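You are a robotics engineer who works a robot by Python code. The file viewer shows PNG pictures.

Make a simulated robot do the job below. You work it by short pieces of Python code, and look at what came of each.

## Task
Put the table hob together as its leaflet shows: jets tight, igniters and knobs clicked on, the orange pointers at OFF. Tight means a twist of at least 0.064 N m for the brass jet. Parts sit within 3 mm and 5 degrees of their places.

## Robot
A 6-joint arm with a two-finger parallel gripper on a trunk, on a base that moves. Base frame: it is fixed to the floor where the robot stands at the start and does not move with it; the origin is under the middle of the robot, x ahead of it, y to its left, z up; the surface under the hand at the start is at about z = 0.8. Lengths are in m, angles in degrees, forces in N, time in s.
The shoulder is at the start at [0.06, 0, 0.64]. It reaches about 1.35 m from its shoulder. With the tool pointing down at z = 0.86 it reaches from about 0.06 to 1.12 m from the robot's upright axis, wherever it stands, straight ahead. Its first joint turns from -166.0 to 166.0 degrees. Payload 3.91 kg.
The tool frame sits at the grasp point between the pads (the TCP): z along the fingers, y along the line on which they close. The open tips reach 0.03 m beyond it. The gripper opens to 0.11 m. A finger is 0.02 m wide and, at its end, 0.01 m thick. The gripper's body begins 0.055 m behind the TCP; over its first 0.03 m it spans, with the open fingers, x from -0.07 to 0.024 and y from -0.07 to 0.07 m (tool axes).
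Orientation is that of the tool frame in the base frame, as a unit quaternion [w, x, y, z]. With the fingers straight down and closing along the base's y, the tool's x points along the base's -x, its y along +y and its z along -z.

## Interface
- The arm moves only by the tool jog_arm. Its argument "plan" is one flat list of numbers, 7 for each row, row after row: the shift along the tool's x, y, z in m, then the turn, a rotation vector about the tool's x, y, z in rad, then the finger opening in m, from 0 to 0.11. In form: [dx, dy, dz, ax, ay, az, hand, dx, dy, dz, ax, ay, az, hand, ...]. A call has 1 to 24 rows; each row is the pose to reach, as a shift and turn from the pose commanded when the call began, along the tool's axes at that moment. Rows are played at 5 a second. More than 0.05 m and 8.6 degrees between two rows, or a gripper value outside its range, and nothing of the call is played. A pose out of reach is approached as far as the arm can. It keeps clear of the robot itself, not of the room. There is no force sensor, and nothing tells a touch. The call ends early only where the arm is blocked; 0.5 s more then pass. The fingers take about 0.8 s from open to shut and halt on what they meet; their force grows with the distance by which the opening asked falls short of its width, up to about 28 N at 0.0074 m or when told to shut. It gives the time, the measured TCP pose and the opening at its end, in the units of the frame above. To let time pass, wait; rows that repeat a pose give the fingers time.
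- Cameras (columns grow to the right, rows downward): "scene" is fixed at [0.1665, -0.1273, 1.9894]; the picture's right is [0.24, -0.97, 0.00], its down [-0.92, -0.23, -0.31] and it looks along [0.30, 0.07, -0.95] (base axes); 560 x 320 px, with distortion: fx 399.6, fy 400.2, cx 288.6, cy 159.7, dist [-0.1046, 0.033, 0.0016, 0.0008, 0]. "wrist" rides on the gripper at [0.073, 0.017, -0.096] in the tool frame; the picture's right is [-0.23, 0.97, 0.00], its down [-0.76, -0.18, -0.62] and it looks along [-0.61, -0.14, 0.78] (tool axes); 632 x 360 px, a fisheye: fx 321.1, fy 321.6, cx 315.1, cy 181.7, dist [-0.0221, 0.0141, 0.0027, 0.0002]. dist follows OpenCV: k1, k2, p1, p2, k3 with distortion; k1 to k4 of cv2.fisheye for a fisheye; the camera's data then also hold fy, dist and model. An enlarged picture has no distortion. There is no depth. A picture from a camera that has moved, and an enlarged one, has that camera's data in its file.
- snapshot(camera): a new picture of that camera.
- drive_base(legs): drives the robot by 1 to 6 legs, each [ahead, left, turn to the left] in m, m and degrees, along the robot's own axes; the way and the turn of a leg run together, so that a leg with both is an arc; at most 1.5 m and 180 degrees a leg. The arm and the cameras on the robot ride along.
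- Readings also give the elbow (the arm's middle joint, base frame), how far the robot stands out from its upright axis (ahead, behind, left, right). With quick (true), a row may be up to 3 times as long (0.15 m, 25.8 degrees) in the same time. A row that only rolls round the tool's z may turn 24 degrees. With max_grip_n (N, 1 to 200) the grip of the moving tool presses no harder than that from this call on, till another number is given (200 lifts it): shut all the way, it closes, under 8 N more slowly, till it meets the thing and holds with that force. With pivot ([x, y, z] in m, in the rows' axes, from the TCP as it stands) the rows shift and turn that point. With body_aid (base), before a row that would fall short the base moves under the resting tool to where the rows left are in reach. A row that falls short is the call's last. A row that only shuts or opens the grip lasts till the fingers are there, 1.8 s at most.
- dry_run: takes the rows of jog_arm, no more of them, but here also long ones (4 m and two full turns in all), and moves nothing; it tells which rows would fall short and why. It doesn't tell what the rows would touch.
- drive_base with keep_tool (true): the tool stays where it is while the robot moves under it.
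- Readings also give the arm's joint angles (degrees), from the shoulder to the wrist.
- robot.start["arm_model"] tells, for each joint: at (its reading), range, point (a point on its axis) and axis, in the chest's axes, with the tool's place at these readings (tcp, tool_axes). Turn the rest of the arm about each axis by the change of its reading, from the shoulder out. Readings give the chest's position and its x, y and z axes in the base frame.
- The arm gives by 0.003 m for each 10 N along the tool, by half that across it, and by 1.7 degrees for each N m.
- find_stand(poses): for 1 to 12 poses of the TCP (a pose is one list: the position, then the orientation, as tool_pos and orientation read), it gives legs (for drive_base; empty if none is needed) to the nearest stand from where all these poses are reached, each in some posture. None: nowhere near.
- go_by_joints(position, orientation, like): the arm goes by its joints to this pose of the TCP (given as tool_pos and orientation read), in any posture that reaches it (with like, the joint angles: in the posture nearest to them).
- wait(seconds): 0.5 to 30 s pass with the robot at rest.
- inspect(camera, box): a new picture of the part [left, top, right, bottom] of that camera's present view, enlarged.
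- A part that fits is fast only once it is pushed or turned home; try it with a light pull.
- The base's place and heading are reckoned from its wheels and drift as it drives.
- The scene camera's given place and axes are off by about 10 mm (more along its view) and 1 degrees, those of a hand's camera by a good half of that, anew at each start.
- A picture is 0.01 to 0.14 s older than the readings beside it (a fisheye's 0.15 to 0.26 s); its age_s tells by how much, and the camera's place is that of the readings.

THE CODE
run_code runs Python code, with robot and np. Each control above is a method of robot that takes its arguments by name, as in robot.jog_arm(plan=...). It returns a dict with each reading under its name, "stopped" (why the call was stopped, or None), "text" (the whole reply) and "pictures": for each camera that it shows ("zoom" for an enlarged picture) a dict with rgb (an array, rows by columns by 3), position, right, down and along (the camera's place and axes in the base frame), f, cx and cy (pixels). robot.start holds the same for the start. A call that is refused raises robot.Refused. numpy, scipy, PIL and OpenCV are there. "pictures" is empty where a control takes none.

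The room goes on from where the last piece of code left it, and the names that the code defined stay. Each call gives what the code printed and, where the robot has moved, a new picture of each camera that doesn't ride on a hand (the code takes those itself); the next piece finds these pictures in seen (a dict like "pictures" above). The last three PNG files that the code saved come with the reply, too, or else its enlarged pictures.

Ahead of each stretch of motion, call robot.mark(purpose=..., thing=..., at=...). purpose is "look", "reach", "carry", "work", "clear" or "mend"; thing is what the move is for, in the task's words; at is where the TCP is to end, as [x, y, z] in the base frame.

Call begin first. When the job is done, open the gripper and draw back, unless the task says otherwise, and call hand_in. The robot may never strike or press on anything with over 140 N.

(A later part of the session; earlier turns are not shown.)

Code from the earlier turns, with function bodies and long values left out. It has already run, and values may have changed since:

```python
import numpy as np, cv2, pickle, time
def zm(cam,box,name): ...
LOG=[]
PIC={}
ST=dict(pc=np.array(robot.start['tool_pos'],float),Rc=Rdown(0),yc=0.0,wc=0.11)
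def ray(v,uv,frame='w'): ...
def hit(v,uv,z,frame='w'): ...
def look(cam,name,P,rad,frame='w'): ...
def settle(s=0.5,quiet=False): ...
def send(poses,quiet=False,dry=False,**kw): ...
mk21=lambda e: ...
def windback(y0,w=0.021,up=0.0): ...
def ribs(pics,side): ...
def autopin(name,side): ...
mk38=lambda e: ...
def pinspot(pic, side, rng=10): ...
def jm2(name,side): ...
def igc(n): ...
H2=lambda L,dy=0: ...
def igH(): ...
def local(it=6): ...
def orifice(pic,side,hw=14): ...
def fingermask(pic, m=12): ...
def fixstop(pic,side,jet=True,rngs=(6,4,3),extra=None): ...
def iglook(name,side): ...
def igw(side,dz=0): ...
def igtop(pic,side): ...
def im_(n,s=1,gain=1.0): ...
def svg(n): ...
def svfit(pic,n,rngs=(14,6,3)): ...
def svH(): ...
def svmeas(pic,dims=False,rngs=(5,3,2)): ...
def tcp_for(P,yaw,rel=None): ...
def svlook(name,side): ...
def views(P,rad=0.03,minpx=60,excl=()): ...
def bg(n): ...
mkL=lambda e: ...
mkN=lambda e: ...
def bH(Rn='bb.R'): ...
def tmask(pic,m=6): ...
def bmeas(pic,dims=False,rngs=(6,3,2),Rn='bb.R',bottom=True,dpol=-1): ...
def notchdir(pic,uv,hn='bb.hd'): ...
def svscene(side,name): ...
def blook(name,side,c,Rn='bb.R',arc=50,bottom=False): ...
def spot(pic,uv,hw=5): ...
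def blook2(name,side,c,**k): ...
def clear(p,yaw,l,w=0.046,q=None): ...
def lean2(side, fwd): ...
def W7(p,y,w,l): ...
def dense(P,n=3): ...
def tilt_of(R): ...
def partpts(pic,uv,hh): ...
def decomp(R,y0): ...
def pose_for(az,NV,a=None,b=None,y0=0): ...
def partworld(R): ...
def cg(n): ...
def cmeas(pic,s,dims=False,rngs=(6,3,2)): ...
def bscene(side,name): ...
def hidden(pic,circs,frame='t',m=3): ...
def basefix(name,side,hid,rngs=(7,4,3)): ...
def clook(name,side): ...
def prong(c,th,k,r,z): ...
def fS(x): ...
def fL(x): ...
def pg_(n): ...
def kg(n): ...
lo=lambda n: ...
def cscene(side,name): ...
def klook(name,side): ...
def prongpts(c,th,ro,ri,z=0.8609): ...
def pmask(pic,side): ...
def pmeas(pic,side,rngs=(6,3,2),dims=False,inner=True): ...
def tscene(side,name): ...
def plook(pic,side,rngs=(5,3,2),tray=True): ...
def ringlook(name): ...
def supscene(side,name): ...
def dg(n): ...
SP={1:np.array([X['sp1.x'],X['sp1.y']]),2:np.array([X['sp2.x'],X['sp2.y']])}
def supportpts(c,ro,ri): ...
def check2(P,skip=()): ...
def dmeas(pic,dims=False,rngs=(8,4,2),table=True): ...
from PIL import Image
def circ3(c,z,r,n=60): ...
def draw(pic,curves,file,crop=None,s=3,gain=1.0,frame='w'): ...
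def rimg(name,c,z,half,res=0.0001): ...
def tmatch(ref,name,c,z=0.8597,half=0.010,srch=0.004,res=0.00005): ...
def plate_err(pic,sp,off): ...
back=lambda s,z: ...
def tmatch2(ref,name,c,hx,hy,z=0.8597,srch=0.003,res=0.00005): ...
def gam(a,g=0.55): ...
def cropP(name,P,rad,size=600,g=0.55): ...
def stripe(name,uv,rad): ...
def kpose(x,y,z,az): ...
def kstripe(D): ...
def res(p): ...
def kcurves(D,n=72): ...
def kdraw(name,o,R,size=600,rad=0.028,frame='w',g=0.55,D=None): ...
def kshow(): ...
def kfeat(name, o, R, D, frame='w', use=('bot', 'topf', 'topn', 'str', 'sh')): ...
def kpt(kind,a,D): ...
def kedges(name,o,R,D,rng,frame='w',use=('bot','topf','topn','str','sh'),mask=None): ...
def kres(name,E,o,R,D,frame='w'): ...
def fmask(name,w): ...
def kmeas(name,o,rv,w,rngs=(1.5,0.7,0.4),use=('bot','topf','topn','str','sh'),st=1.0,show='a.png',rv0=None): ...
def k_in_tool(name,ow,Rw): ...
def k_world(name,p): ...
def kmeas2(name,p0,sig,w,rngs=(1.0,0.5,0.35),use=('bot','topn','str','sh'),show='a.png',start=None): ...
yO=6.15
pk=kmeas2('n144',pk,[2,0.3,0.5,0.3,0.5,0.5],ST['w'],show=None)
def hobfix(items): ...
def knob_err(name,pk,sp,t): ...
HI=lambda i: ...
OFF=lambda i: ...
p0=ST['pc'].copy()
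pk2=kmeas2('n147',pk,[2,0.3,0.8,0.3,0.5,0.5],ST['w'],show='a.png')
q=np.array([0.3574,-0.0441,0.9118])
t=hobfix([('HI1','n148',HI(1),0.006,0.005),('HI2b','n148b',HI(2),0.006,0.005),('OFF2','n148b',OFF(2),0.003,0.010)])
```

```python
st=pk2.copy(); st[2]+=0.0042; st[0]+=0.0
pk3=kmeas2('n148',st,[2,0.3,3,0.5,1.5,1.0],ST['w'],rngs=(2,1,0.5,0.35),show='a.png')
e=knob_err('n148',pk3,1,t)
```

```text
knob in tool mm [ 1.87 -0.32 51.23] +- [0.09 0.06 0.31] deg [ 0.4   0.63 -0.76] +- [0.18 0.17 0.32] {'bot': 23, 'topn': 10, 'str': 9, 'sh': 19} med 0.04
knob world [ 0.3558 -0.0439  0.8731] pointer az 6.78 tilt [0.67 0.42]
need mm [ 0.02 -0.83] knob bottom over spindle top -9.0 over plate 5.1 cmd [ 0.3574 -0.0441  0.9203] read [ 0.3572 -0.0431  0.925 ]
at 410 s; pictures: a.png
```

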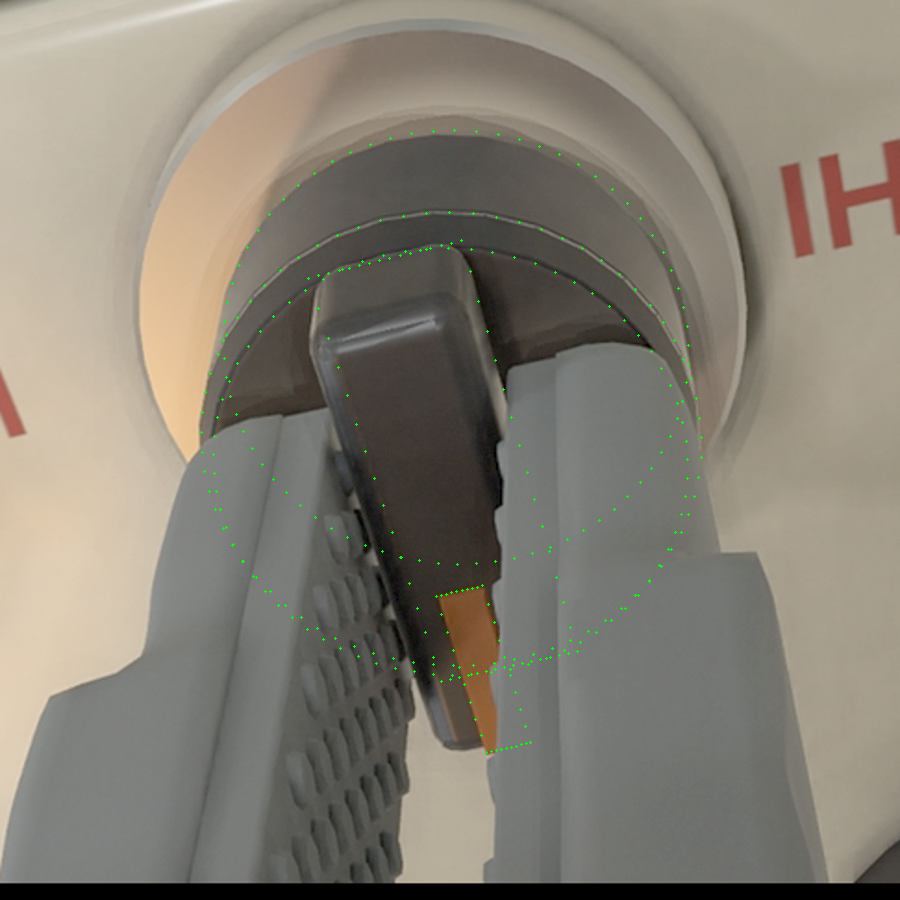

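```python
robot.mark(purpose='work',thing='lift the first knob clear and press it home again',at=[0.3572,-0.0445,0.935])
q=ST['pc'].copy()
send([(q,yO,0)],max_grip_n=200)
q2=np.array([0.3584,-0.0452,0])
send([(q+np.array([0,-0.0003,0.012]),yO,0),(np.array([q2[0],q2[1],0.950]),yO,0),(np.array([q2[0],q2[1],0.962]),yO,0),(np.array([q2[0],q2[1],0.960]),yO,0),(np.array([q2[0],q2[1],0.942]),yO,0),(np.array([q2[0],q2[1],0.9315]),yO,0)]); settle()
look('wrist','n149',[SP[1][0],SP[1][1],0.887],0.04)
look('wrist','n149b',[SP[2][0]+0.01,SP[2][1]+0.005,0.868],0.045)
st=pk3.copy(); st[1]=0; st[3]=0; st[5]=0
pk=kmeas2('n149',st,[2,0.3,1.0,0.3,1.5,0.5],ST['w'],rngs=(1.5,0.7,0.35),show='a.png')
t=hobfix([('HI1','n149',HI(1),0.006,0.005),('HI2b','n149b',HI(2),0.006,0.005),('OFF2','n149b',OFF(2),0.003,0.010)])
e=knob_err('n149',pk,1,t)
```

```text
t 410.9 p [ 0.3569 -0.0432  0.9251] yaw 5.8 w 0.0092 err mm [-0.5  0.9  4.8] deg [ 0.11  0.12 -0.31] j [8.4, -28.9, 0.0, 129.2, 0.0, 79.9, -14.4] 
t 412.8 p [ 0.3593 -0.0441  0.9363] yaw 5.8 w 0.0092 err mm [0.9 1.1 4.8] deg [ 0.11  0.12 -0.31] j [8.3, -28.8, 0.0, 127.9, 0.0, 81.1, -14.3] 
t 413.3 p [ 0.3597 -0.0434  0.9357] yaw 5.8 w 0.0092 err mm [1.3 1.8 4.2] deg [ 0.11  0.12 -0.31] j [8.3, -28.8, 0.0, 127.9, 0.0, 81.0, -14.3] 
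knob in tool mm [ 1.76 -0.54 50.99] +- [0.09 0.06 0.31] deg [ 1.21  0.21 -0.57] +- [0.15 0.11 0.3 ] {'bot': 28, 'topn': 9, 'str': 9, 'sh': 19} med 0.033
HI1 [0.35 0.35] 0.98 | HI2b [0.3  0.25] 0.985 | OFF2 [0.45 0.2 ] 0.991 | 
hob offset mm [0.24 0.33 0.29] yaw 0.0
knob world [ 0.3585 -0.0437  0.8843] pointer az 6.58 tilt [0.2  1.13]
need mm [-2.06 -0.4 ] knob bottom over spindle top 2.63 over plate 16.73 cmd [ 0.3584 -0.0452  0.9315] read [ 0.3597 -0.0434  0.9357]
at 413 s; pictures: scene, a.png
```

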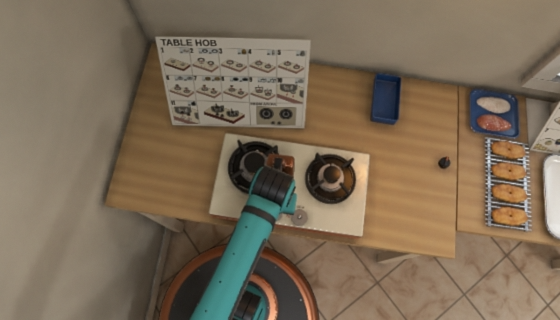

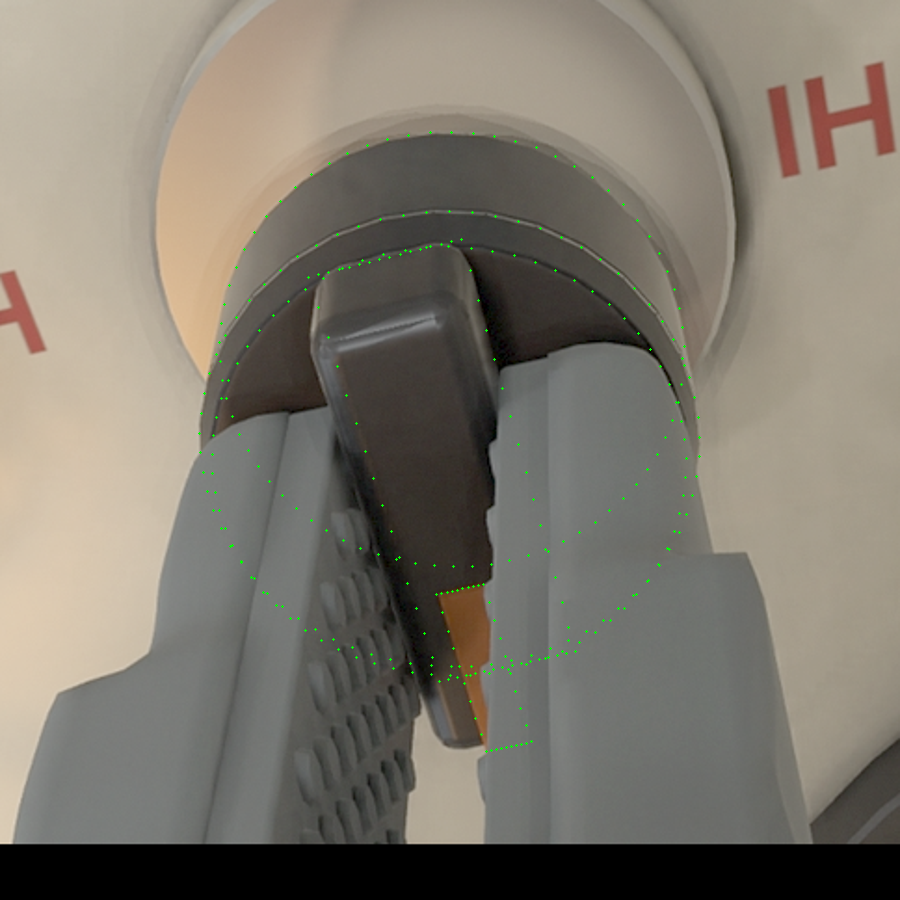

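```python
pc=ST['pc']+np.array([-0.0021,-0.0005,-0.0010])
send([(pc,yO,0)]); settle()
look('wrist','n150',[SP[1][0],SP[1][1],0.887],0.04)
look('wrist','n150b',[SP[2][0]+0.01,SP[2][1]+0.005,0.868],0.045)
pk=kmeas2('n150',pk,[2,0.3,0.3,0.3,1.0,0.5],ST['w'],show='a.png')
t=hobfix([('HI1','n150',HI(1),0.006,0.005),('HI2b','n150b',HI(2),0.006,0.005),('OFF2','n150b',OFF(2),0.003,0.010)])
e=knob_err('n150',pk,1,t)
```

```text
t 413.8 p [ 0.3576 -0.0453  0.9347] yaw 5.8 w 0.0092 err mm [1.3 0.4 4.2] deg [ 0.11  0.12 -0.31] j [8.5, -29.0, 0.0, 128.1, 0.0, 81.1, -14.5] 
t 414.3 p [ 0.3575 -0.0453  0.9346] yaw 5.8 w 0.0092 err mm [1.2 0.4 4.1] deg [ 0.11  0.12 -0.31] j [8.5, -29.0, 0.0, 128.1, 0.0, 81.1, -14.5] 
knob in tool mm [ 1.74 -0.6  50.99] +- [0.06 0.05 0.2 ] deg [ 1.39  0.15 -0.39] +- [0.12 0.09 0.26] {'bot': 26, 'topn': 9, 'str': 9, 'sh': 20} med 0.021
HI1 [ 0.45 -0.55] 0.987 | HI2b [ 0.2  -0.55] 0.985 | OFF2 [ 0.1  -0.55] 0.992 | 
hob offset mm [ 0.31 -0.56 -0.18] yaw -0.16
knob world [ 0.3564 -0.0454  0.8831] pointer az 6.31 tilt [0.16 1.23]
need mm [0.3  0.39] knob bottom over spindle top 1.92 over plate 16.02 cmd [ 0.3563 -0.0457  0.9305] read [ 0.3575 -0.0453  0.9346]
at 414 s; pictures: scene, a.png
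```

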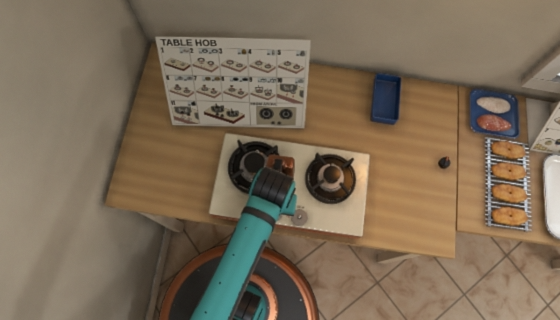

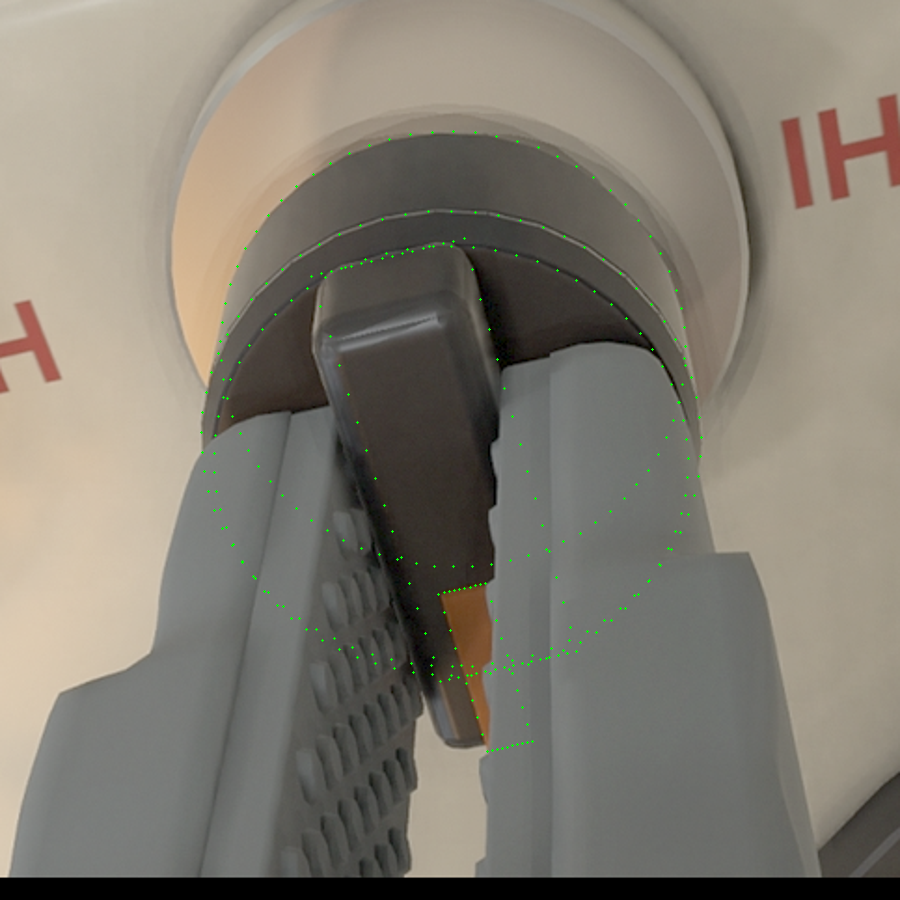

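```python
p0=ST['pc']+np.array([0.0003,0.0003,0])
send([(np.array([p0[0],p0[1],z]),yO,0) for z in (0.9285,0.925,0.920,0.9155)]); settle()
look('wrist','n151',[SP[1][0],SP[1][1],0.877],0.04)
look('wrist','n151b',[SP[2][0]+0.01,SP[2][1]+0.005,0.868],0.045)
pk2=kmeas2('n151',pk,[2,0.3,0.5,0.5,0.7,0.5],ST['w'],show='a.png')
t=hobfix([('HI1','n151',HI(1),0.006,0.005),('HI2b','n151b',HI(2),0.006,0.005),('OFF2','n151b',OFF(2),0.003,0.010)])
e=knob_err('n151',pk2,1,t)
if ST['p'][2]<0.9215:
    send([(np.array([p0[0],p0[1],z]),yO,0) for z in (0.911,0.906,0.901,0.897,0.897,0.897)]); settle()
    look('wrist','n152',[SP[1][0],SP[1][1],0.877],0.04)
    look('wrist','n152b',[SP[2][0]+0.01,SP[2][1]+0.005,0.868],0.045)
    st=pk2.copy(); st[2]=ST['p'][2]-0.9169+0.0484
    pk3=kmeas2('n152',st,[2,0.4,0.6,0.7,0.7,0.5],ST['w'],rngs=(1.5,0.7,0.35),show='b.png')
    t=hobfix([('HI1','n152',HI(1),0.006,0.005),('HI2b','n152b',HI(2),0.006,0.005),('OFF2','n152b',OFF(2),0.003,0.010)])
    e=knob_err('n152',pk3,1,t)
```

```text
t 415.5 p [ 0.3577 -0.0444  0.9199] yaw 5.8 w 0.0092 err mm [1.1 1.  4.4] deg [ 0.11  0.12 -0.31] j [8.6, -28.9, 0.0, 129.6, 0.1, 79.5, -14.6] 
t 416.0 p [ 0.3576 -0.0444  0.9198] yaw 5.8 w 0.0092 err mm [1.  1.  4.3] deg [ 0.11  0.12 -0.31] j [8.6, -28.9, 0.0, 129.6, 0.1, 79.5, -14.6] 
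knob in tool mm [ 1.89 -0.37 50.96] +- [0.1  0.05 0.35] deg [ 0.82  0.49 -0.55] +- [0.15 0.13 0.27] {'bot': 28, 'topn': 9, 'str': 9, 'sh': 19} med 0.033
HI1 [ 0.85 -0.5 ] 0.985 | HI2b [ 0.75 -0.4 ] 0.985 | OFF2 [ 0.7 -0.4] 0.993 | 
hob offset mm [ 0.87 -0.48 -0.21] yaw -0.05
knob world [ 0.3564 -0.0452  0.8687] pointer az 6.52 tilt [0.52 0.77]
need mm [0.79 0.24] knob bottom over spindle top -12.53 over plate 1.57 cmd [ 0.3566 -0.0454  0.9155] read [ 0.3576 -0.0444  0.9198]
t 417.3 p [ 0.357  -0.0457  0.9156] yaw 6.1 w 0.0092 err mm [ 0.4 -0.3 18.6] deg [ 0.01 -0.23 -0.08] j [8.6, -28.9, 0.0, 130.0, 0.1, 78.7, -14.6] 
t 417.8 p [ 0.357  -0.0457  0.9156] yaw 6.1 w 0.0091 err mm [ 0.4 -0.3 18.6] deg [ 0.01 -0.23 -0.08] j [8.6, -28.9, 0.0, 130.0, 0.1, 78.7, -14.6] 
knob in tool mm [ 1.96  0.35 48.12] +- [0.15 0.05 0.49] deg [-0.76  0.83 -0.36] +- [0.15 0.13 0.29] {'bot': 29, 'topn': 9, 'str': 9, 'sh': 18} med 0.036
HI1 [-0.25 -0.6 ] 0.982 | HI2b [-0.35 -0.25] 0.986 | OFF2 [-0.4 -0.2] 0.992 | 
hob offset mm [-0.02 -0.5  -0.59] yaw -0.0
knob world [ 0.3558 -0.0448  0.8676] pointer az 6.36 tilt [ 0.51 -0.75]
need mm [ 0.48 -0.18] knob bottom over spindle top -13.19 over plate 0.91 cmd [ 0.3566 -0.0454  0.897 ] read [ 0.357  -0.0457  0.9156]
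at 418 s; pictures: scene, a.png, b.png
```

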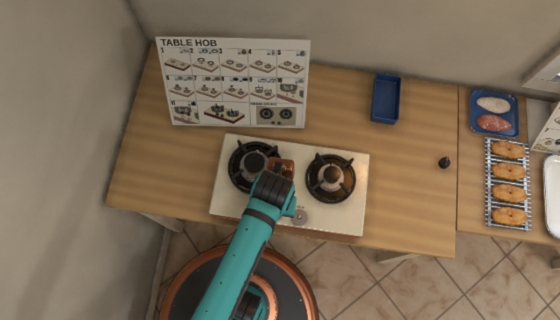

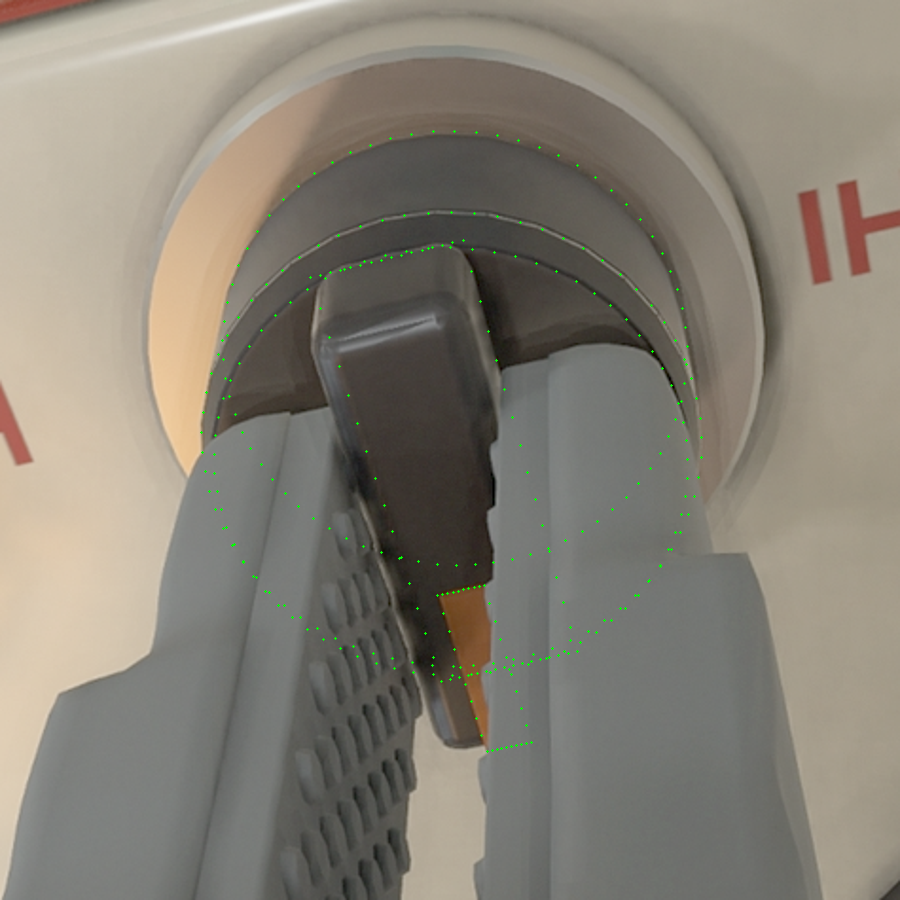

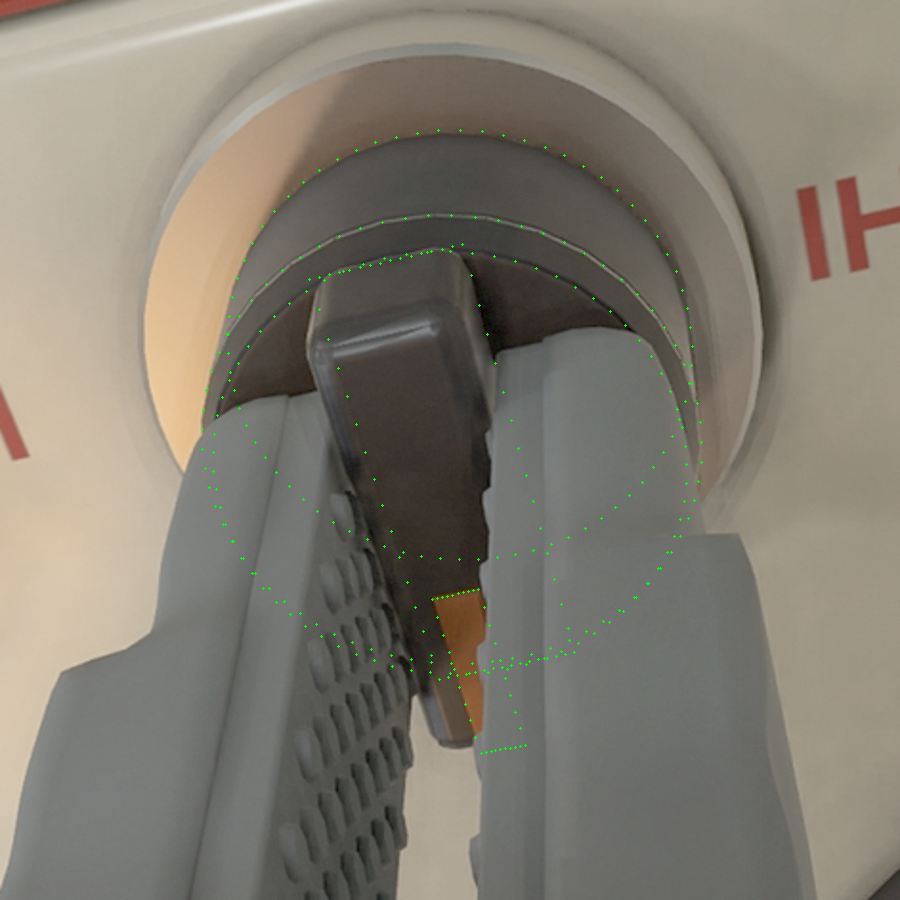

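```python
robot.mark(purpose='work',thing='light pull on the first knob',at=[0.3570,-0.0450,0.921])
q=np.array([0.3566,-0.0455,0.9108])
send([(np.array([q[0],q[1],0.904]),yO,0),(q,yO,0)])
send([(q,yO,0)],max_grip_n=1.5); settle()
send([(q+np.array([0,0,dz]),yO,0) for dz in (0.003,0.0055,0.008)]); settle()
look('wrist','n153',[SP[1][0],SP[1][1],0.877],0.04)
look('wrist','n153b',[SP[2][0]+0.01,SP[2][1]+0.005,0.868],0.045)
t=hobfix([('HI1','n153',HI(1),0.006,0.005),('HI2b','n153b',HI(2),0.006,0.005),('OFF2','n153b',OFF(2),0.003,0.010)])
Image.fromarray(np.hstack([gam(PIC['n152']['rgb'],0.7),gam(PIC['n153']['rgb'],0.7)])).save('a.png')
```

```text
t 418.6 p [ 0.3571 -0.0457  0.9156] yaw 6.1 w 0.0091 err mm [ 0.5 -0.2  4.8] deg [ 0.01 -0.11 -0.08] j [8.6, -28.9, 0.0, 130.0, 0.0, 78.8, -14.6] 
t 419.4 p [ 0.3571 -0.0457  0.9157] yaw 6.0 w 0.0095 err mm [ 0.5 -0.2  4.9] deg [ 0.01 -0.11 -0.19] j [8.6, -28.9, 0.0, 129.9, 0.0, 78.9, -14.6] 
t 419.9 p [ 0.3571 -0.0457  0.9157] yaw 6.0 w 0.0095 err mm [ 0.5 -0.2  4.9] deg [ 0.01 -0.11 -0.19] j [8.6, -28.9, 0.0, 129.9, 0.0, 78.9, -14.6] 
t 421.2 p [ 0.3567 -0.0452  0.9218] yaw 6.0 w 0.0099 err mm [0.1 0.3 3. ] deg [ 0.01 -0.11 -0.19] j [8.6, -29.0, 0.0, 129.4, 0.0, 79.6, -14.7] 
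t 421.7 p [ 0.3567 -0.0452  0.9218] yaw 6.0 w 0.0099 err mm [0.1 0.3 3. ] deg [ 0.01 -0.11 -0.19] j [8.6, -29.0, 0.0, 129.4, 0.0, 79.6, -14.7] 
HI1 [0.7  0.05] 0.987 | HI2b [ 0.55 -0.  ] 0.986 | OFF2 [ 0.55 -0.  ] 0.992 | 
hob offset mm [0.58 0.03 0.01] yaw -0.08
at 422 s; pictures: scene, a.png
```

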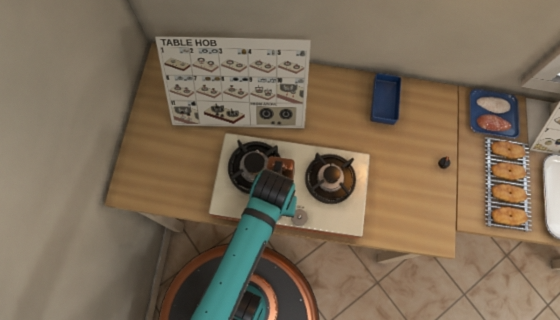

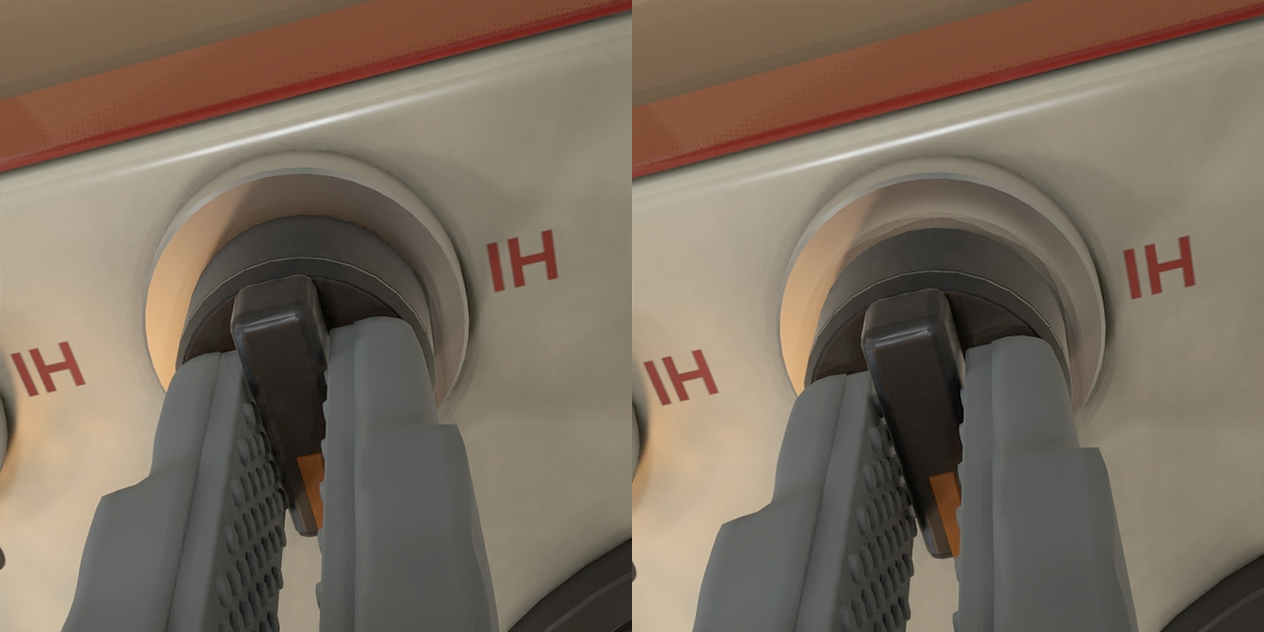

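```python
st=pk3.copy(); st[2]+=0.002
pk4=kmeas2('n153',st,[2,0.3,3,0.5,1.5,1.0],ST['w'],rngs=(2,1,0.5,0.35),show='a.png')
e=knob_err('n153',pk4,1,t)
for i in range(100,182):
    L=LOG[i]
    if L['w']<0.02 and L['pc'][2]<0.95: print(i,L['t'],L['p'],L['pc'].round(4),((L['p']-L['pc'])*1000).round(1),L['w'])
```

```text
knob in tool mm [ 1.57  0.15 49.88] +- [0.11 0.06 0.38] deg [-0.3   0.34 -0.24] +- [0.13 0.12 0.32] {'bot': 29, 'topn': 9, 'str': 9, 'sh': 19} med 0.03
knob world [ 0.3561 -0.0447  0.8724] pointer az 6.22 tilt [ 0.31 -0.37]
need mm [0.79 0.24] knob bottom over spindle top -9.01 over plate 5.09 cmd [ 0.3566 -0.0455  0.9188] read [ 0.3567 -0.0452  0.9218]
103 152.4 [ 0.4156 -0.4887  0.8386] [ 0.4158 -0.4902  0.8359] [-0.2  1.5  2.7] 0.0199
104 153.5 [ 0.4155 -0.4888  0.8385] [ 0.4158 -0.4902  0.8359] [-0.3  1.4  2.6] 0.0113
105 154.0 [ 0.4156 -0.4888  0.8387] [ 0.4158 -0.4902  0.8359] [-0.2  1.4  2.8] 0.0113
106 157.0 [ 0.5251 -0.1714  0.9227] [ 0.5262 -0.1723  0.9175] [-1.1  0.9  5.2] 0.0113
107 157.5 [ 0.5254 -0.1713  0.9226] [ 0.5262 -0.1723  0.9175] [-0.8  1.   5.1] 0.0113
108 159.0 [ 0.5269 -0.172   0.9086] [ 0.527  -0.173   0.9055] [-0.1  1.   3.1] 0.0113
109 159.5 [ 0.527  -0.1719  0.9085] [ 0.527  -0.173   0.9055] [-0.   1.1  3. ] 0.0113
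110 160.4 [ 0.5258 -0.1726  0.9047] [ 0.527  -0.173   0.8955] [-1.2  0.4  9.2] 0.0113
111 160.9 [ 0.5258 -0.1725  0.9043] [ 0.527  -0.173   0.8955] [-1.2  0.5  8.8] 0.0112
112 161.6 [ 0.5259 -0.1725  0.9043] [ 0.527  -0.173   0.9015] [-1.1  0.5  2.8] 0.0113
113 162.7 [ 0.5261 -0.1712  0.9103] [ 0.527  -0.173   0.9085] [-0.9  1.8  1.8] 0.0116
114 163.2 [ 0.5262 -0.1712  0.9105] [ 0.527  -0.173   0.9085] [-0.8  1.8  2. ] 0.0116
115 164.3 [ 0.5263 -0.1727  0.9192] [ 0.527  -0.173   0.9165] [-0.7  0.3  2.7] 0.0111
116 164.8 [ 0.5264 -0.1728  0.9193] [ 0.527  -0.173   0.9165] [-0.6  0.2  2.8] 0.0111
117 166.3 [ 0.5269 -0.1717  0.9073] [ 0.5265 -0.1743  0.905 ] [0.4 2.6 2.3] 0.0111
118 167.6 [ 0.5264 -0.1735  0.9038] [ 0.5265 -0.1743  0.89  ] [-0.1  0.8 13.8] 0.0113
119 168.1 [ 0.5264 -0.1735  0.9035] [ 0.5265 -0.1743  0.89  ] [-0.1  0.8 13.5] 0.0108
120 168.7 [ 0.5265 -0.1735  0.9035] [ 0.5265 -0.1743  0.8995] [-0.   0.8  4. ] 0.0108
121 169.5 [ 0.5265 -0.1734  0.9035] [ 0.5265 -0.1743  0.8995] [-0.   0.9  4. ] 0.0117
122 170.0 [ 0.5265 -0.1734  0.9036] [ 0.5265 -0.1743  0.8995] [-0.   0.9  4.1] 0.0117
123 171.3 [ 0.527  -0.1736  0.9102] [ 0.5265 -0.1743  0.908 ] [0.5 0.7 2.2] 0.0119
124 171.8 [ 0.527  -0.1737  0.9102] [ 0.5265 -0.1743  0.908 ] [0.5 0.6 2.2] 0.0119
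125 172.9 [ 0.5276 -0.1725  0.9127] [ 0.5265 -0.1743  0.912 ] [1.1 1.8 0.7] 0.0116
126 173.4 [ 0.5276 -0.1725  0.913 ] [ 0.5265 -0.1743  0.912 ] [1.1 1.8 1. ] 0.0116
130 179.2 [0.3175 0.177  0.8397] [0.3166 0.1752 0.8349] [0.9 1.8 4.8] 0.0197
131 180.1 [0.3167 0.1754 0.8399] [0.3166 0.1752 0.8349] [0.1 0.2 5. ] 0.0113
132 180.6 [0.3164 0.1751 0.8401] [0.3166 0.1752 0.8349] [-0.2 -0.1  5.2] 0.0112
133 183.3 [0.5083 0.0498 0.9225] [0.5091 0.0472 0.9189] [-0.8  2.6  3.6] 0.0112
134 183.8 [0.5083 0.0498 0.9224] [0.5091 0.0472 0.9189] [-0.8  2.6  3.5] 0.0112
135 184.6 [0.5092 0.0445 0.9191] [0.5098 0.0438 0.9159] [-0.6  0.7  3.2] 0.0112
136 185.1 [0.5092 0.0444 0.9188] [0.5098 0.0438 0.9159] [-0.6  0.6  2.9] 0.0112
137 186.3 [0.5098 0.0468 0.9112] [0.5107 0.0452 0.9079] [-0.9  1.6  3.3] 0.0112
138 187.6 [0.5103 0.0475 0.9015] [0.5107 0.0452 0.8925] [-0.4  2.3  9. ] 0.0116
139 188.1 [0.5104 0.0474 0.901 ] [0.5107 0.0452 0.8925] [-0.3  2.2  8.5] 0.0115
140 188.6 [0.5104 0.0475 0.901 ] [0.5107 0.0452 0.8975] [-0.3  2.3  3.5] 0.0112
141 189.1 [0.5104 0.0474 0.901 ] [0.5107 0.0452 0.8975] [-0.3  2.2  3.5] 0.0114
142 190.3 [0.5097 0.0464 0.911 ] [0.5107 0.0452 0.908 ] [-1.   1.2  3. ] 0.0119
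143 190.8 [0.5096 0.0464 0.9109] [0.5107 0.0452 0.908 ] [-1.1  1.2  2.9] 0.0119
144 191.8 [0.5091 0.0464 0.9142] [0.5107 0.0452 0.9125] [-1.6  1.2  1.7] 0.0112
145 192.3 [0.5092 0.0463 0.9144] [0.5107 0.0452 0.9125] [-1.5  1.1  1.9] 0.0112
146 193.5 [0.5102 0.0465 0.9031] [0.5107 0.0452 0.897 ] [-0.5  1.3  6.1] 0.0112
147 195.5 [0.5096 0.0463 0.9261] [0.5107 0.0452 0.9232] [-1.1  1.1  2.9] 0.0159
148 196.1 [0.5095 0.046  0.926 ] [0.5107 0.0452 0.9232] [-1.2  0.8  2.8] 0.0
149 196.6 [0.5095 0.046  0.926 ] [0.5107 0.0452 0.9232] [-1.2  0.8  2.8] 0.0
150 197.7 [0.5093 0.0465 0.9229] [0.5107 0.0452 0.9095] [-1.4  1.3 13.4] 0.0
151 198.2 [0.5093 0.0464 0.9229] [0.5107 0.0452 0.9095] [-1.4  1.2 13.4] 0.0
152 200.0 [0.5098 0.048  0.9117] [0.5107 0.0452 0.9085] [-0.9  2.8  3.2] 0.0159
153 201.5 [0.5098 0.0478 0.9119] [0.5107 0.0452 0.9085] [-0.9  2.6  3.4] 0.0114
154 202.8 [0.5108 0.047  0.9193] [0.5107 0.0452 0.9165] [0.1 1.8 2.8] 0.0116
155 203.3 [0.5108 0.0469 0.9193] [0.5107 0.0452 0.9165] [0.1 1.7 2.8] 0.0116
156 204.4 [0.5101 0.0461 0.9283] [0.5107 0.0452 0.9255] [-0.6  0.9  2.8] 0.0105
157 204.9 [0.5101 0.0462 0.9283] [0.5107 0.0452 0.9255] [-0.6  1.   2.8] 0.0105
158 206.0 [0.5101 0.0459 0.9146] [0.5107 0.0452 0.909 ] [-0.6  0.7  5.6] 0.0105
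159 206.5 [0.51   0.046  0.9143] [0.5107 0.0452 0.909 ] [-0.7  0.8  5.3] 0.0105
160 207.5 [0.5107 0.0461 0.9125] [0.5107 0.0452 0.898 ] [ 0.   0.9 14.5] 0.0105
161 208.0 [0.5107 0.0462 0.9122] [0.5107 0.0452 0.898 ] [ 0.   1.  14.2] 0.0105
162 208.7 [0.5109 0.0462 0.9122] [0.5107 0.0452 0.9075] [0.2 1.  4.7] 0.0105
163 209.6 [0.5111 0.0461 0.9122] [0.5107 0.0452 0.9075] [0.4 0.9 4.7] 0.0117
164 210.6 [0.5111 0.0461 0.9122] [0.5107 0.0452 0.9075] [0.4 0.9 4.7] 0.0116
165 211.6 [0.5104 0.0464 0.9188] [0.5107 0.0452 0.9155] [-0.3  1.2  3.3] 0.0117
166 212.1 [0.5104 0.0464 0.9188] [0.5107 0.0452 0.9155] [-0.3  1.2  3.3] 0.0117
167 212.6 [0.5103 0.0463 0.9188] [0.5107 0.0452 0.9155] [-0.4  1.1  3.3] 0.0109
168 214.6 [0.5111 0.045  0.9256] [0.5107 0.0452 0.922 ] [ 0.4 -0.2  3.6] 0.0109
169 215.1 [0.5112 0.045  0.9256] [0.5107 0.0452 0.922 ] [ 0.5 -0.2  3.6] 0.0109
170 216.0 [0.5106 0.0475 0.9129] [0.5107 0.0455 0.909 ] [-0.1  2.   3.9] 0.0109
171 217.0 [0.511  0.0463 0.9088] [0.5107 0.0455 0.894 ] [ 0.3  0.8 14.8] 0.011
172 217.5 [0.511  0.0463 0.9088] [0.5107 0.0455 0.894 ] [ 0.3  0.8 14.8] 0.0109
173 218.0 [0.5111 0.0464 0.9088] [0.5107 0.0455 0.904 ] [0.4 0.9 4.8] 0.0109
174 218.6 [0.511  0.0465 0.9089] [0.5107 0.0455 0.904 ] [0.3 1.  4.9] 0.0112
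175 219.1 [0.511  0.0465 0.9089] [0.5107 0.0455 0.904 ] [0.3 1.  4.9] 0.0113
176 220.3 [0.5114 0.0467 0.9121] [0.5107 0.0455 0.911 ] [0.7 1.2 1.1] 0.0119
177 220.8 [0.5114 0.0467 0.9122] [0.5107 0.0455 0.911 ] [0.7 1.2 1.2] 0.012
at 422 s; pictures: a.png
```

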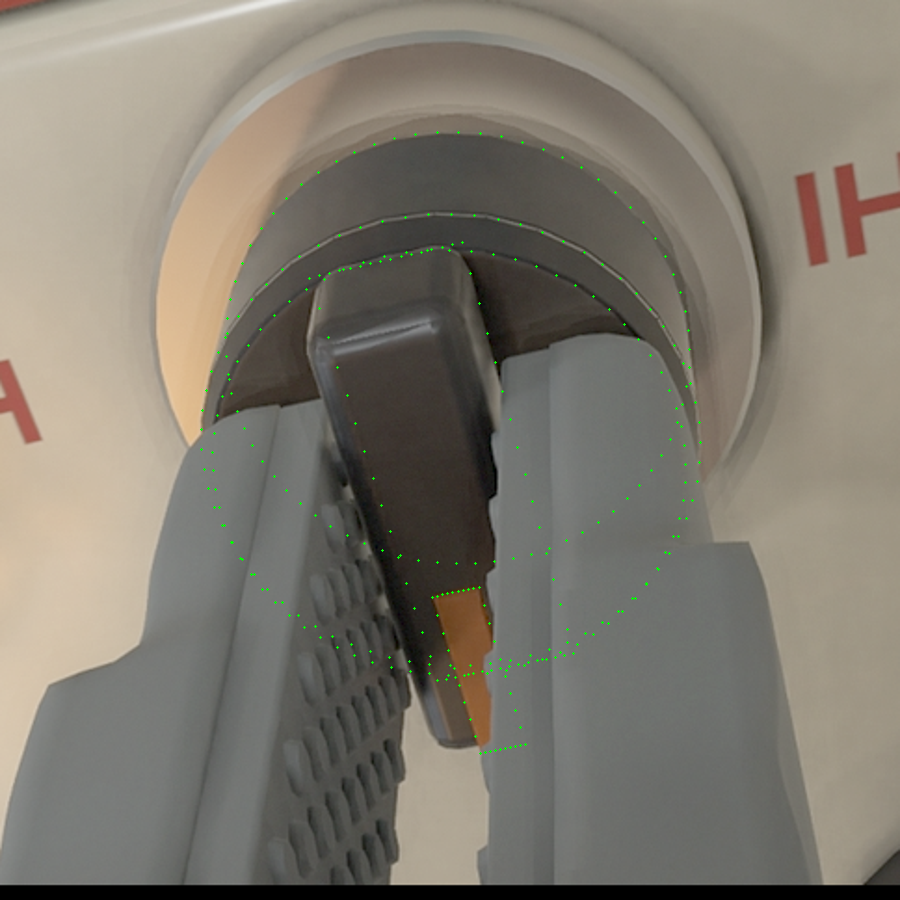

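```python
zm('scene',[200,100,250,126],'sLF'); im=Image.fromarray(gam(PIC['sLF']['rgb'],0.75)); im.resize((im.width*3,im.height*3),Image.BICUBIC).save('a.png')
zm('scene',[207,110,231,124],'sLF2'); im=Image.fromarray(gam(PIC['sLF2']['rgb'],0.75)); im.resize((im.width*2,im.height*2),Image.BICUBIC).save('b.png')
# where is that spot in the room, and do stored hand pictures show it?
o_,d_=None,None
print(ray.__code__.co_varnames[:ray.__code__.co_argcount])
for z in (0.82,0.83,0.84): print(hit(PIC['sLF2'],np.array([[280,160.]]),z))
```

```text
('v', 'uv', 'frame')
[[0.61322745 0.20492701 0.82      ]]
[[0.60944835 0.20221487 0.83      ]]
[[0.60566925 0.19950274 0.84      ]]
at 422 s; pictures: a.png, b.png
```

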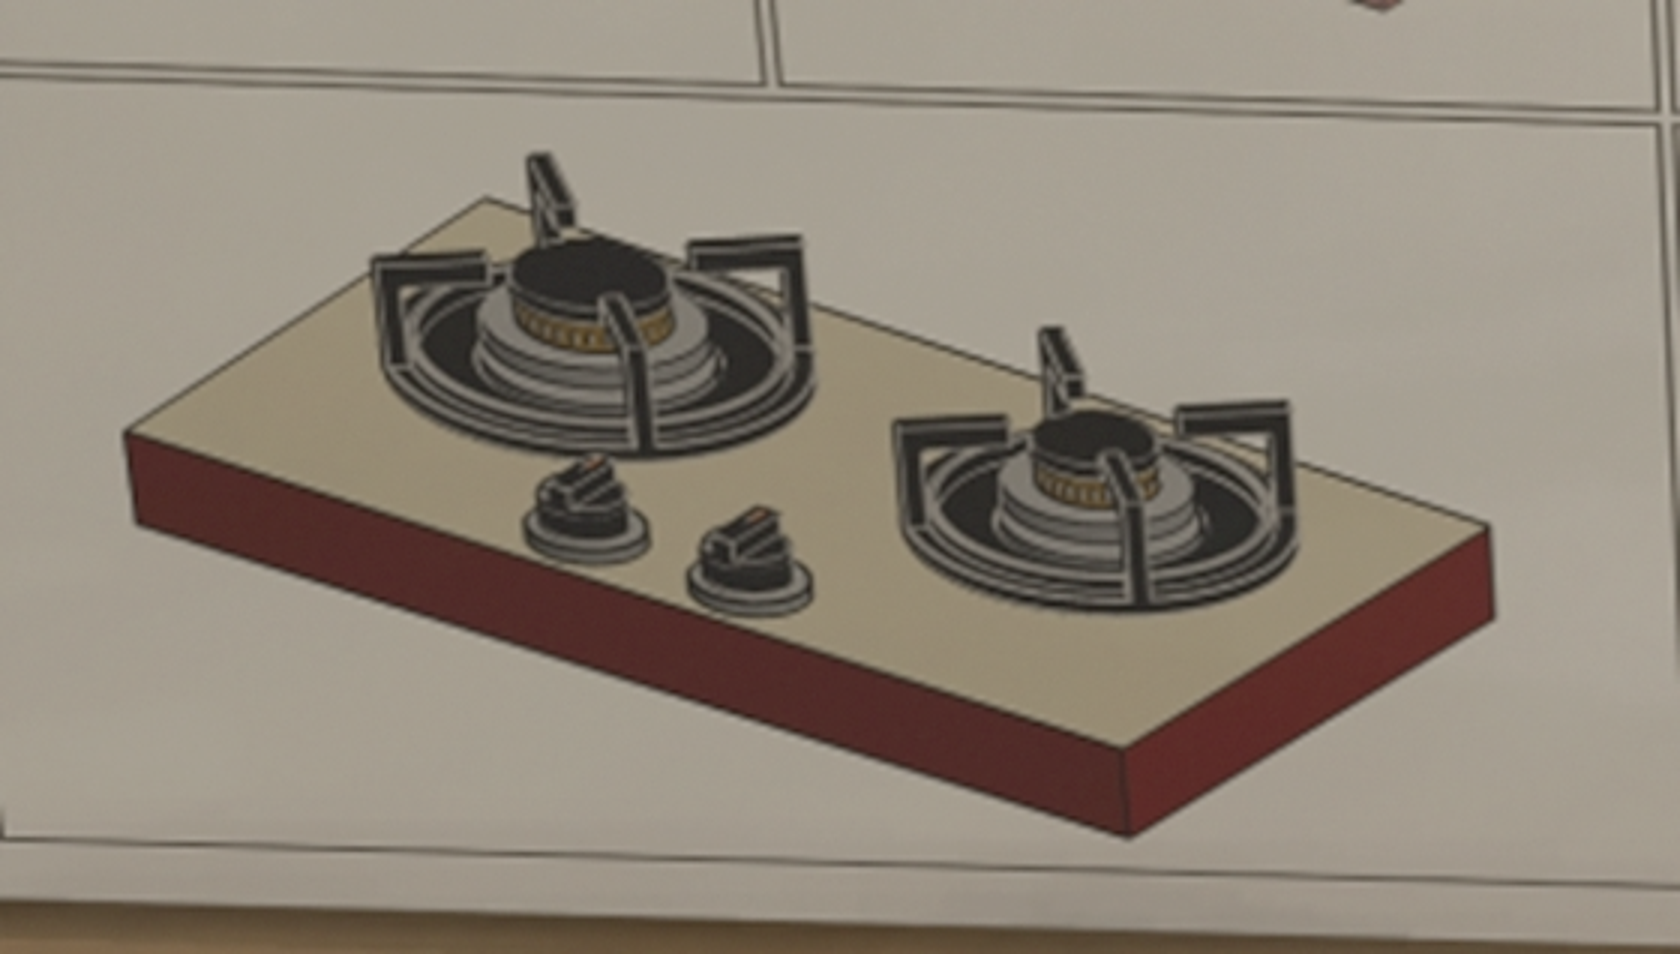

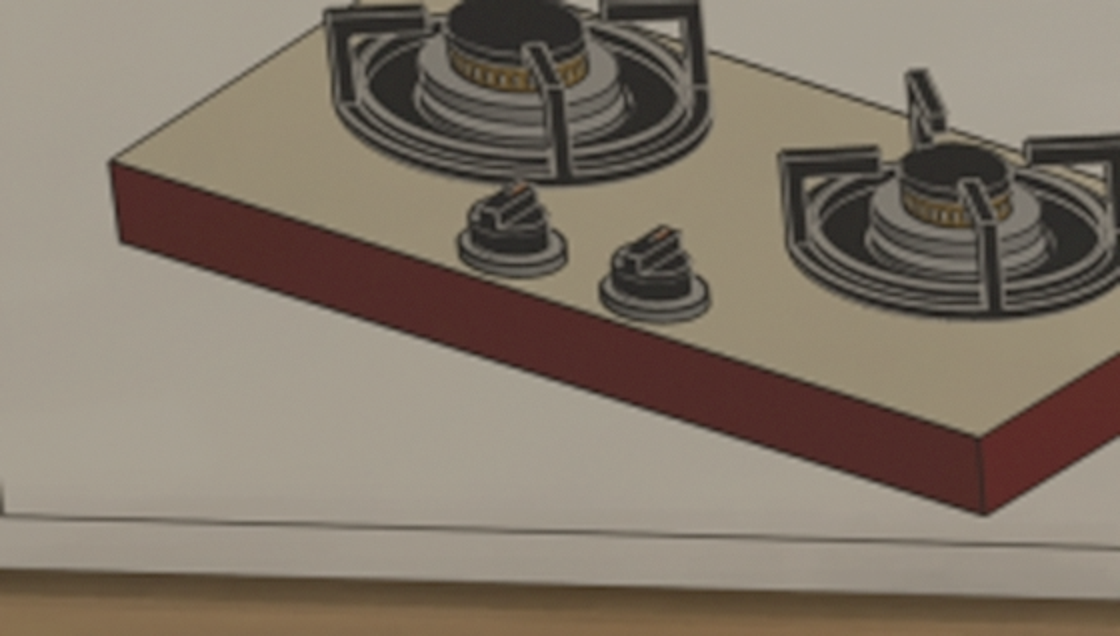

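```python
q=ST['pc'].copy()
send([(q+np.array([0,0,dz]),yO,0) for dz in (0.0015,0.0032)]); settle()
look('wrist','n154',[SP[1][0],SP[1][1],0.877],0.04)
look('wrist','n154b',[SP[2][0]+0.01,SP[2][1]+0.005,0.868],0.045)
t=hobfix([('HI1','n154',HI(1),0.006,0.005),('HI2b','n154b',HI(2),0.006,0.005),('OFF2','n154b',OFF(2),0.003,0.010)])
Image.fromarray(np.hstack([gam(PIC['n153']['rgb'],0.7),gam(PIC['n154']['rgb'],0.7)])).save('a.png')
st=pk4.copy(); st[2]+=0.0015
pk5=kmeas2('n154',st,[2,0.3,3,0.5,1.5,1.0],ST['w'],rngs=(2,1,0.5,0.35),show='b.png')
e=knob_err('n154',pk5,1,t)
```

```text
t 422.5 p [ 0.3564 -0.0461  0.9239] yaw 6.0 w 0.0099 err mm [-0.2 -0.6  1.9] deg [ 0.01 -0.23 -0.19] j [8.7, -29.1, 0.0, 129.3, 0.1, 79.8, -14.7] 
t 423.0 p [ 0.3564 -0.0461  0.924 ] yaw 6.0 w 0.0099 err mm [-0.2 -0.6  2. ] deg [ 0.01 -0.23 -0.19] j [8.7, -29.1, 0.0, 129.2, 0.1, 79.8, -14.7] 
HI1 [-0.05 -0.35] 0.988 | HI2b [-0.05 -0.35] 0.986 | OFF2 [-0.   -0.25] 0.993 | 
hob offset mm [ 0.01 -0.34 -0.07] yaw 0.04
knob in tool mm [ 1.55  0.21 49.92] +- [0.12 0.06 0.39] deg [-0.42  0.33 -0.31] +- [0.14 0.12 0.31] {'bot': 28, 'topn': 9, 'str': 9, 'sh': 19} med 0.027
knob world [ 0.3554 -0.045   0.8742] pointer az 6.43 tilt [ 0.2  -0.48]
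need mm [0.83 0.18] knob bottom over spindle top -7.1 over plate 7.0 cmd [ 0.3566 -0.0455  0.922 ] read [ 0.3564 -0.0461  0.924 ]
at 423 s; pictures: scene, a.png, b.png
```

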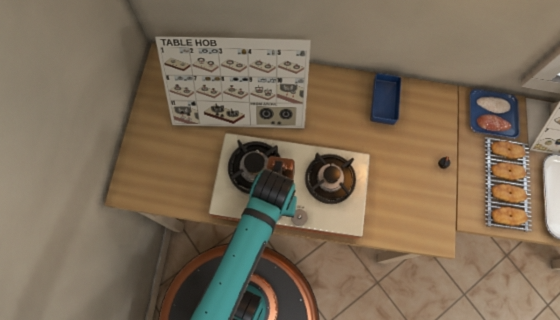

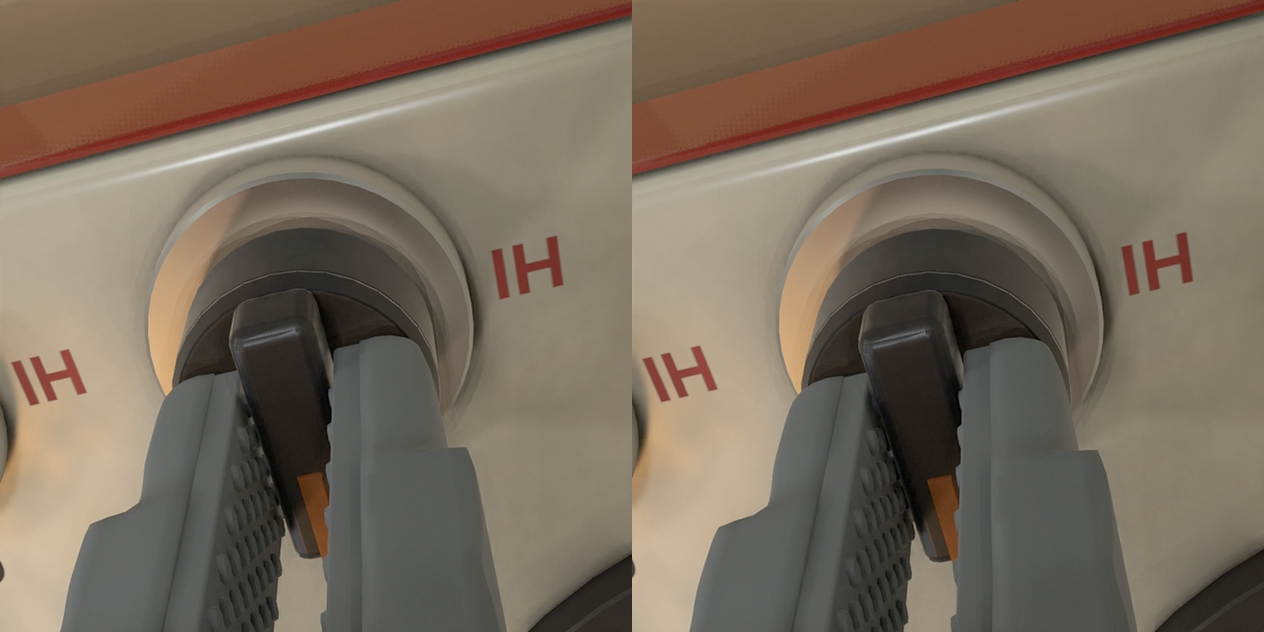

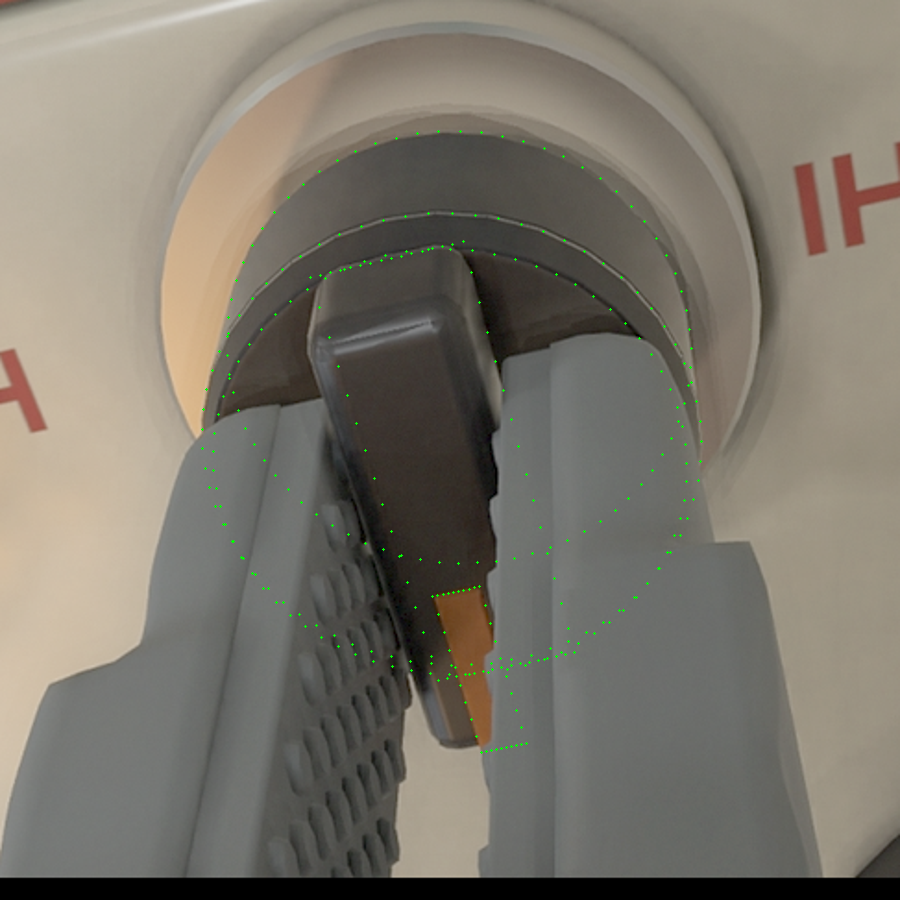

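```python
robot.mark(purpose='work',thing='lift the first knob clear and press it home again',at=[0.3570,-0.0450,0.916])
q=np.array([0.3564,-0.0455])
send([(np.array([q[0],q[1],z]),yO,0) for z in (0.928,0.940,0.953,0.960,0.958,0.948,0.937,0.9305)]); settle()
look('wrist','n155',[SP[1][0],SP[1][1],0.887],0.04)
look('wrist','n155b',[SP[2][0]+0.01,SP[2][1]+0.005,0.868],0.045)
pk=kmeas2('n155',pk5,[2,0.3,1.0,0.5,1.5,0.7],ST['w'],rngs=(1.5,0.7,0.35),show='a.png')
t=hobfix([('HI1','n155',HI(1),0.006,0.005),('HI2b','n155b',HI(2),0.006,0.005),('OFF2','n155b',OFF(2),0.003,0.010)])
e=knob_err('n155',pk,1,t)
```

```text
t 425.1 p [ 0.3554 -0.0454  0.9333] yaw 6.0 w 0.0099 err mm [-1.   0.1  2.8] deg [ 0.01 -0.11 -0.19] j [8.8, -29.2, 0.0, 128.3, 0.0, 80.9, -14.8] 
t 425.6 p [ 0.3553 -0.0453  0.9332] yaw 6.0 w 0.0099 err mm [-1.1  0.2  2.7] deg [ 0.01 -0.11 -0.19] j [8.8, -29.2, 0.0, 128.3, 0.0, 80.9, -14.8] 
knob in tool mm [ 0.89  0.21 50.12] +- [0.11 0.06 0.36] deg [-0.52 -0.98 -0.28] +- [0.13 0.12 0.3 ] {'bot': 27, 'topn': 8, 'str': 9, 'sh': 18} med 0.027
HI1 [-0.6 -0.3] 0.989 | HI2b [-0.6   0.05] 0.985 | OFF2 [-0.7   0.15] 0.992 | 
hob offset mm [-0.29 -0.2  -0.69] yaw 0.04
knob world [ 0.3553 -0.0454  0.8829] pointer az 6.31 tilt [-0.91 -0.7 ]
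need mm [0.63 0.74] knob bottom over spindle top 2.17 over plate 16.27 cmd [ 0.3564 -0.0455  0.9305] read [ 0.3553 -0.0453  0.9332]
at 426 s; pictures: scene, a.png
```

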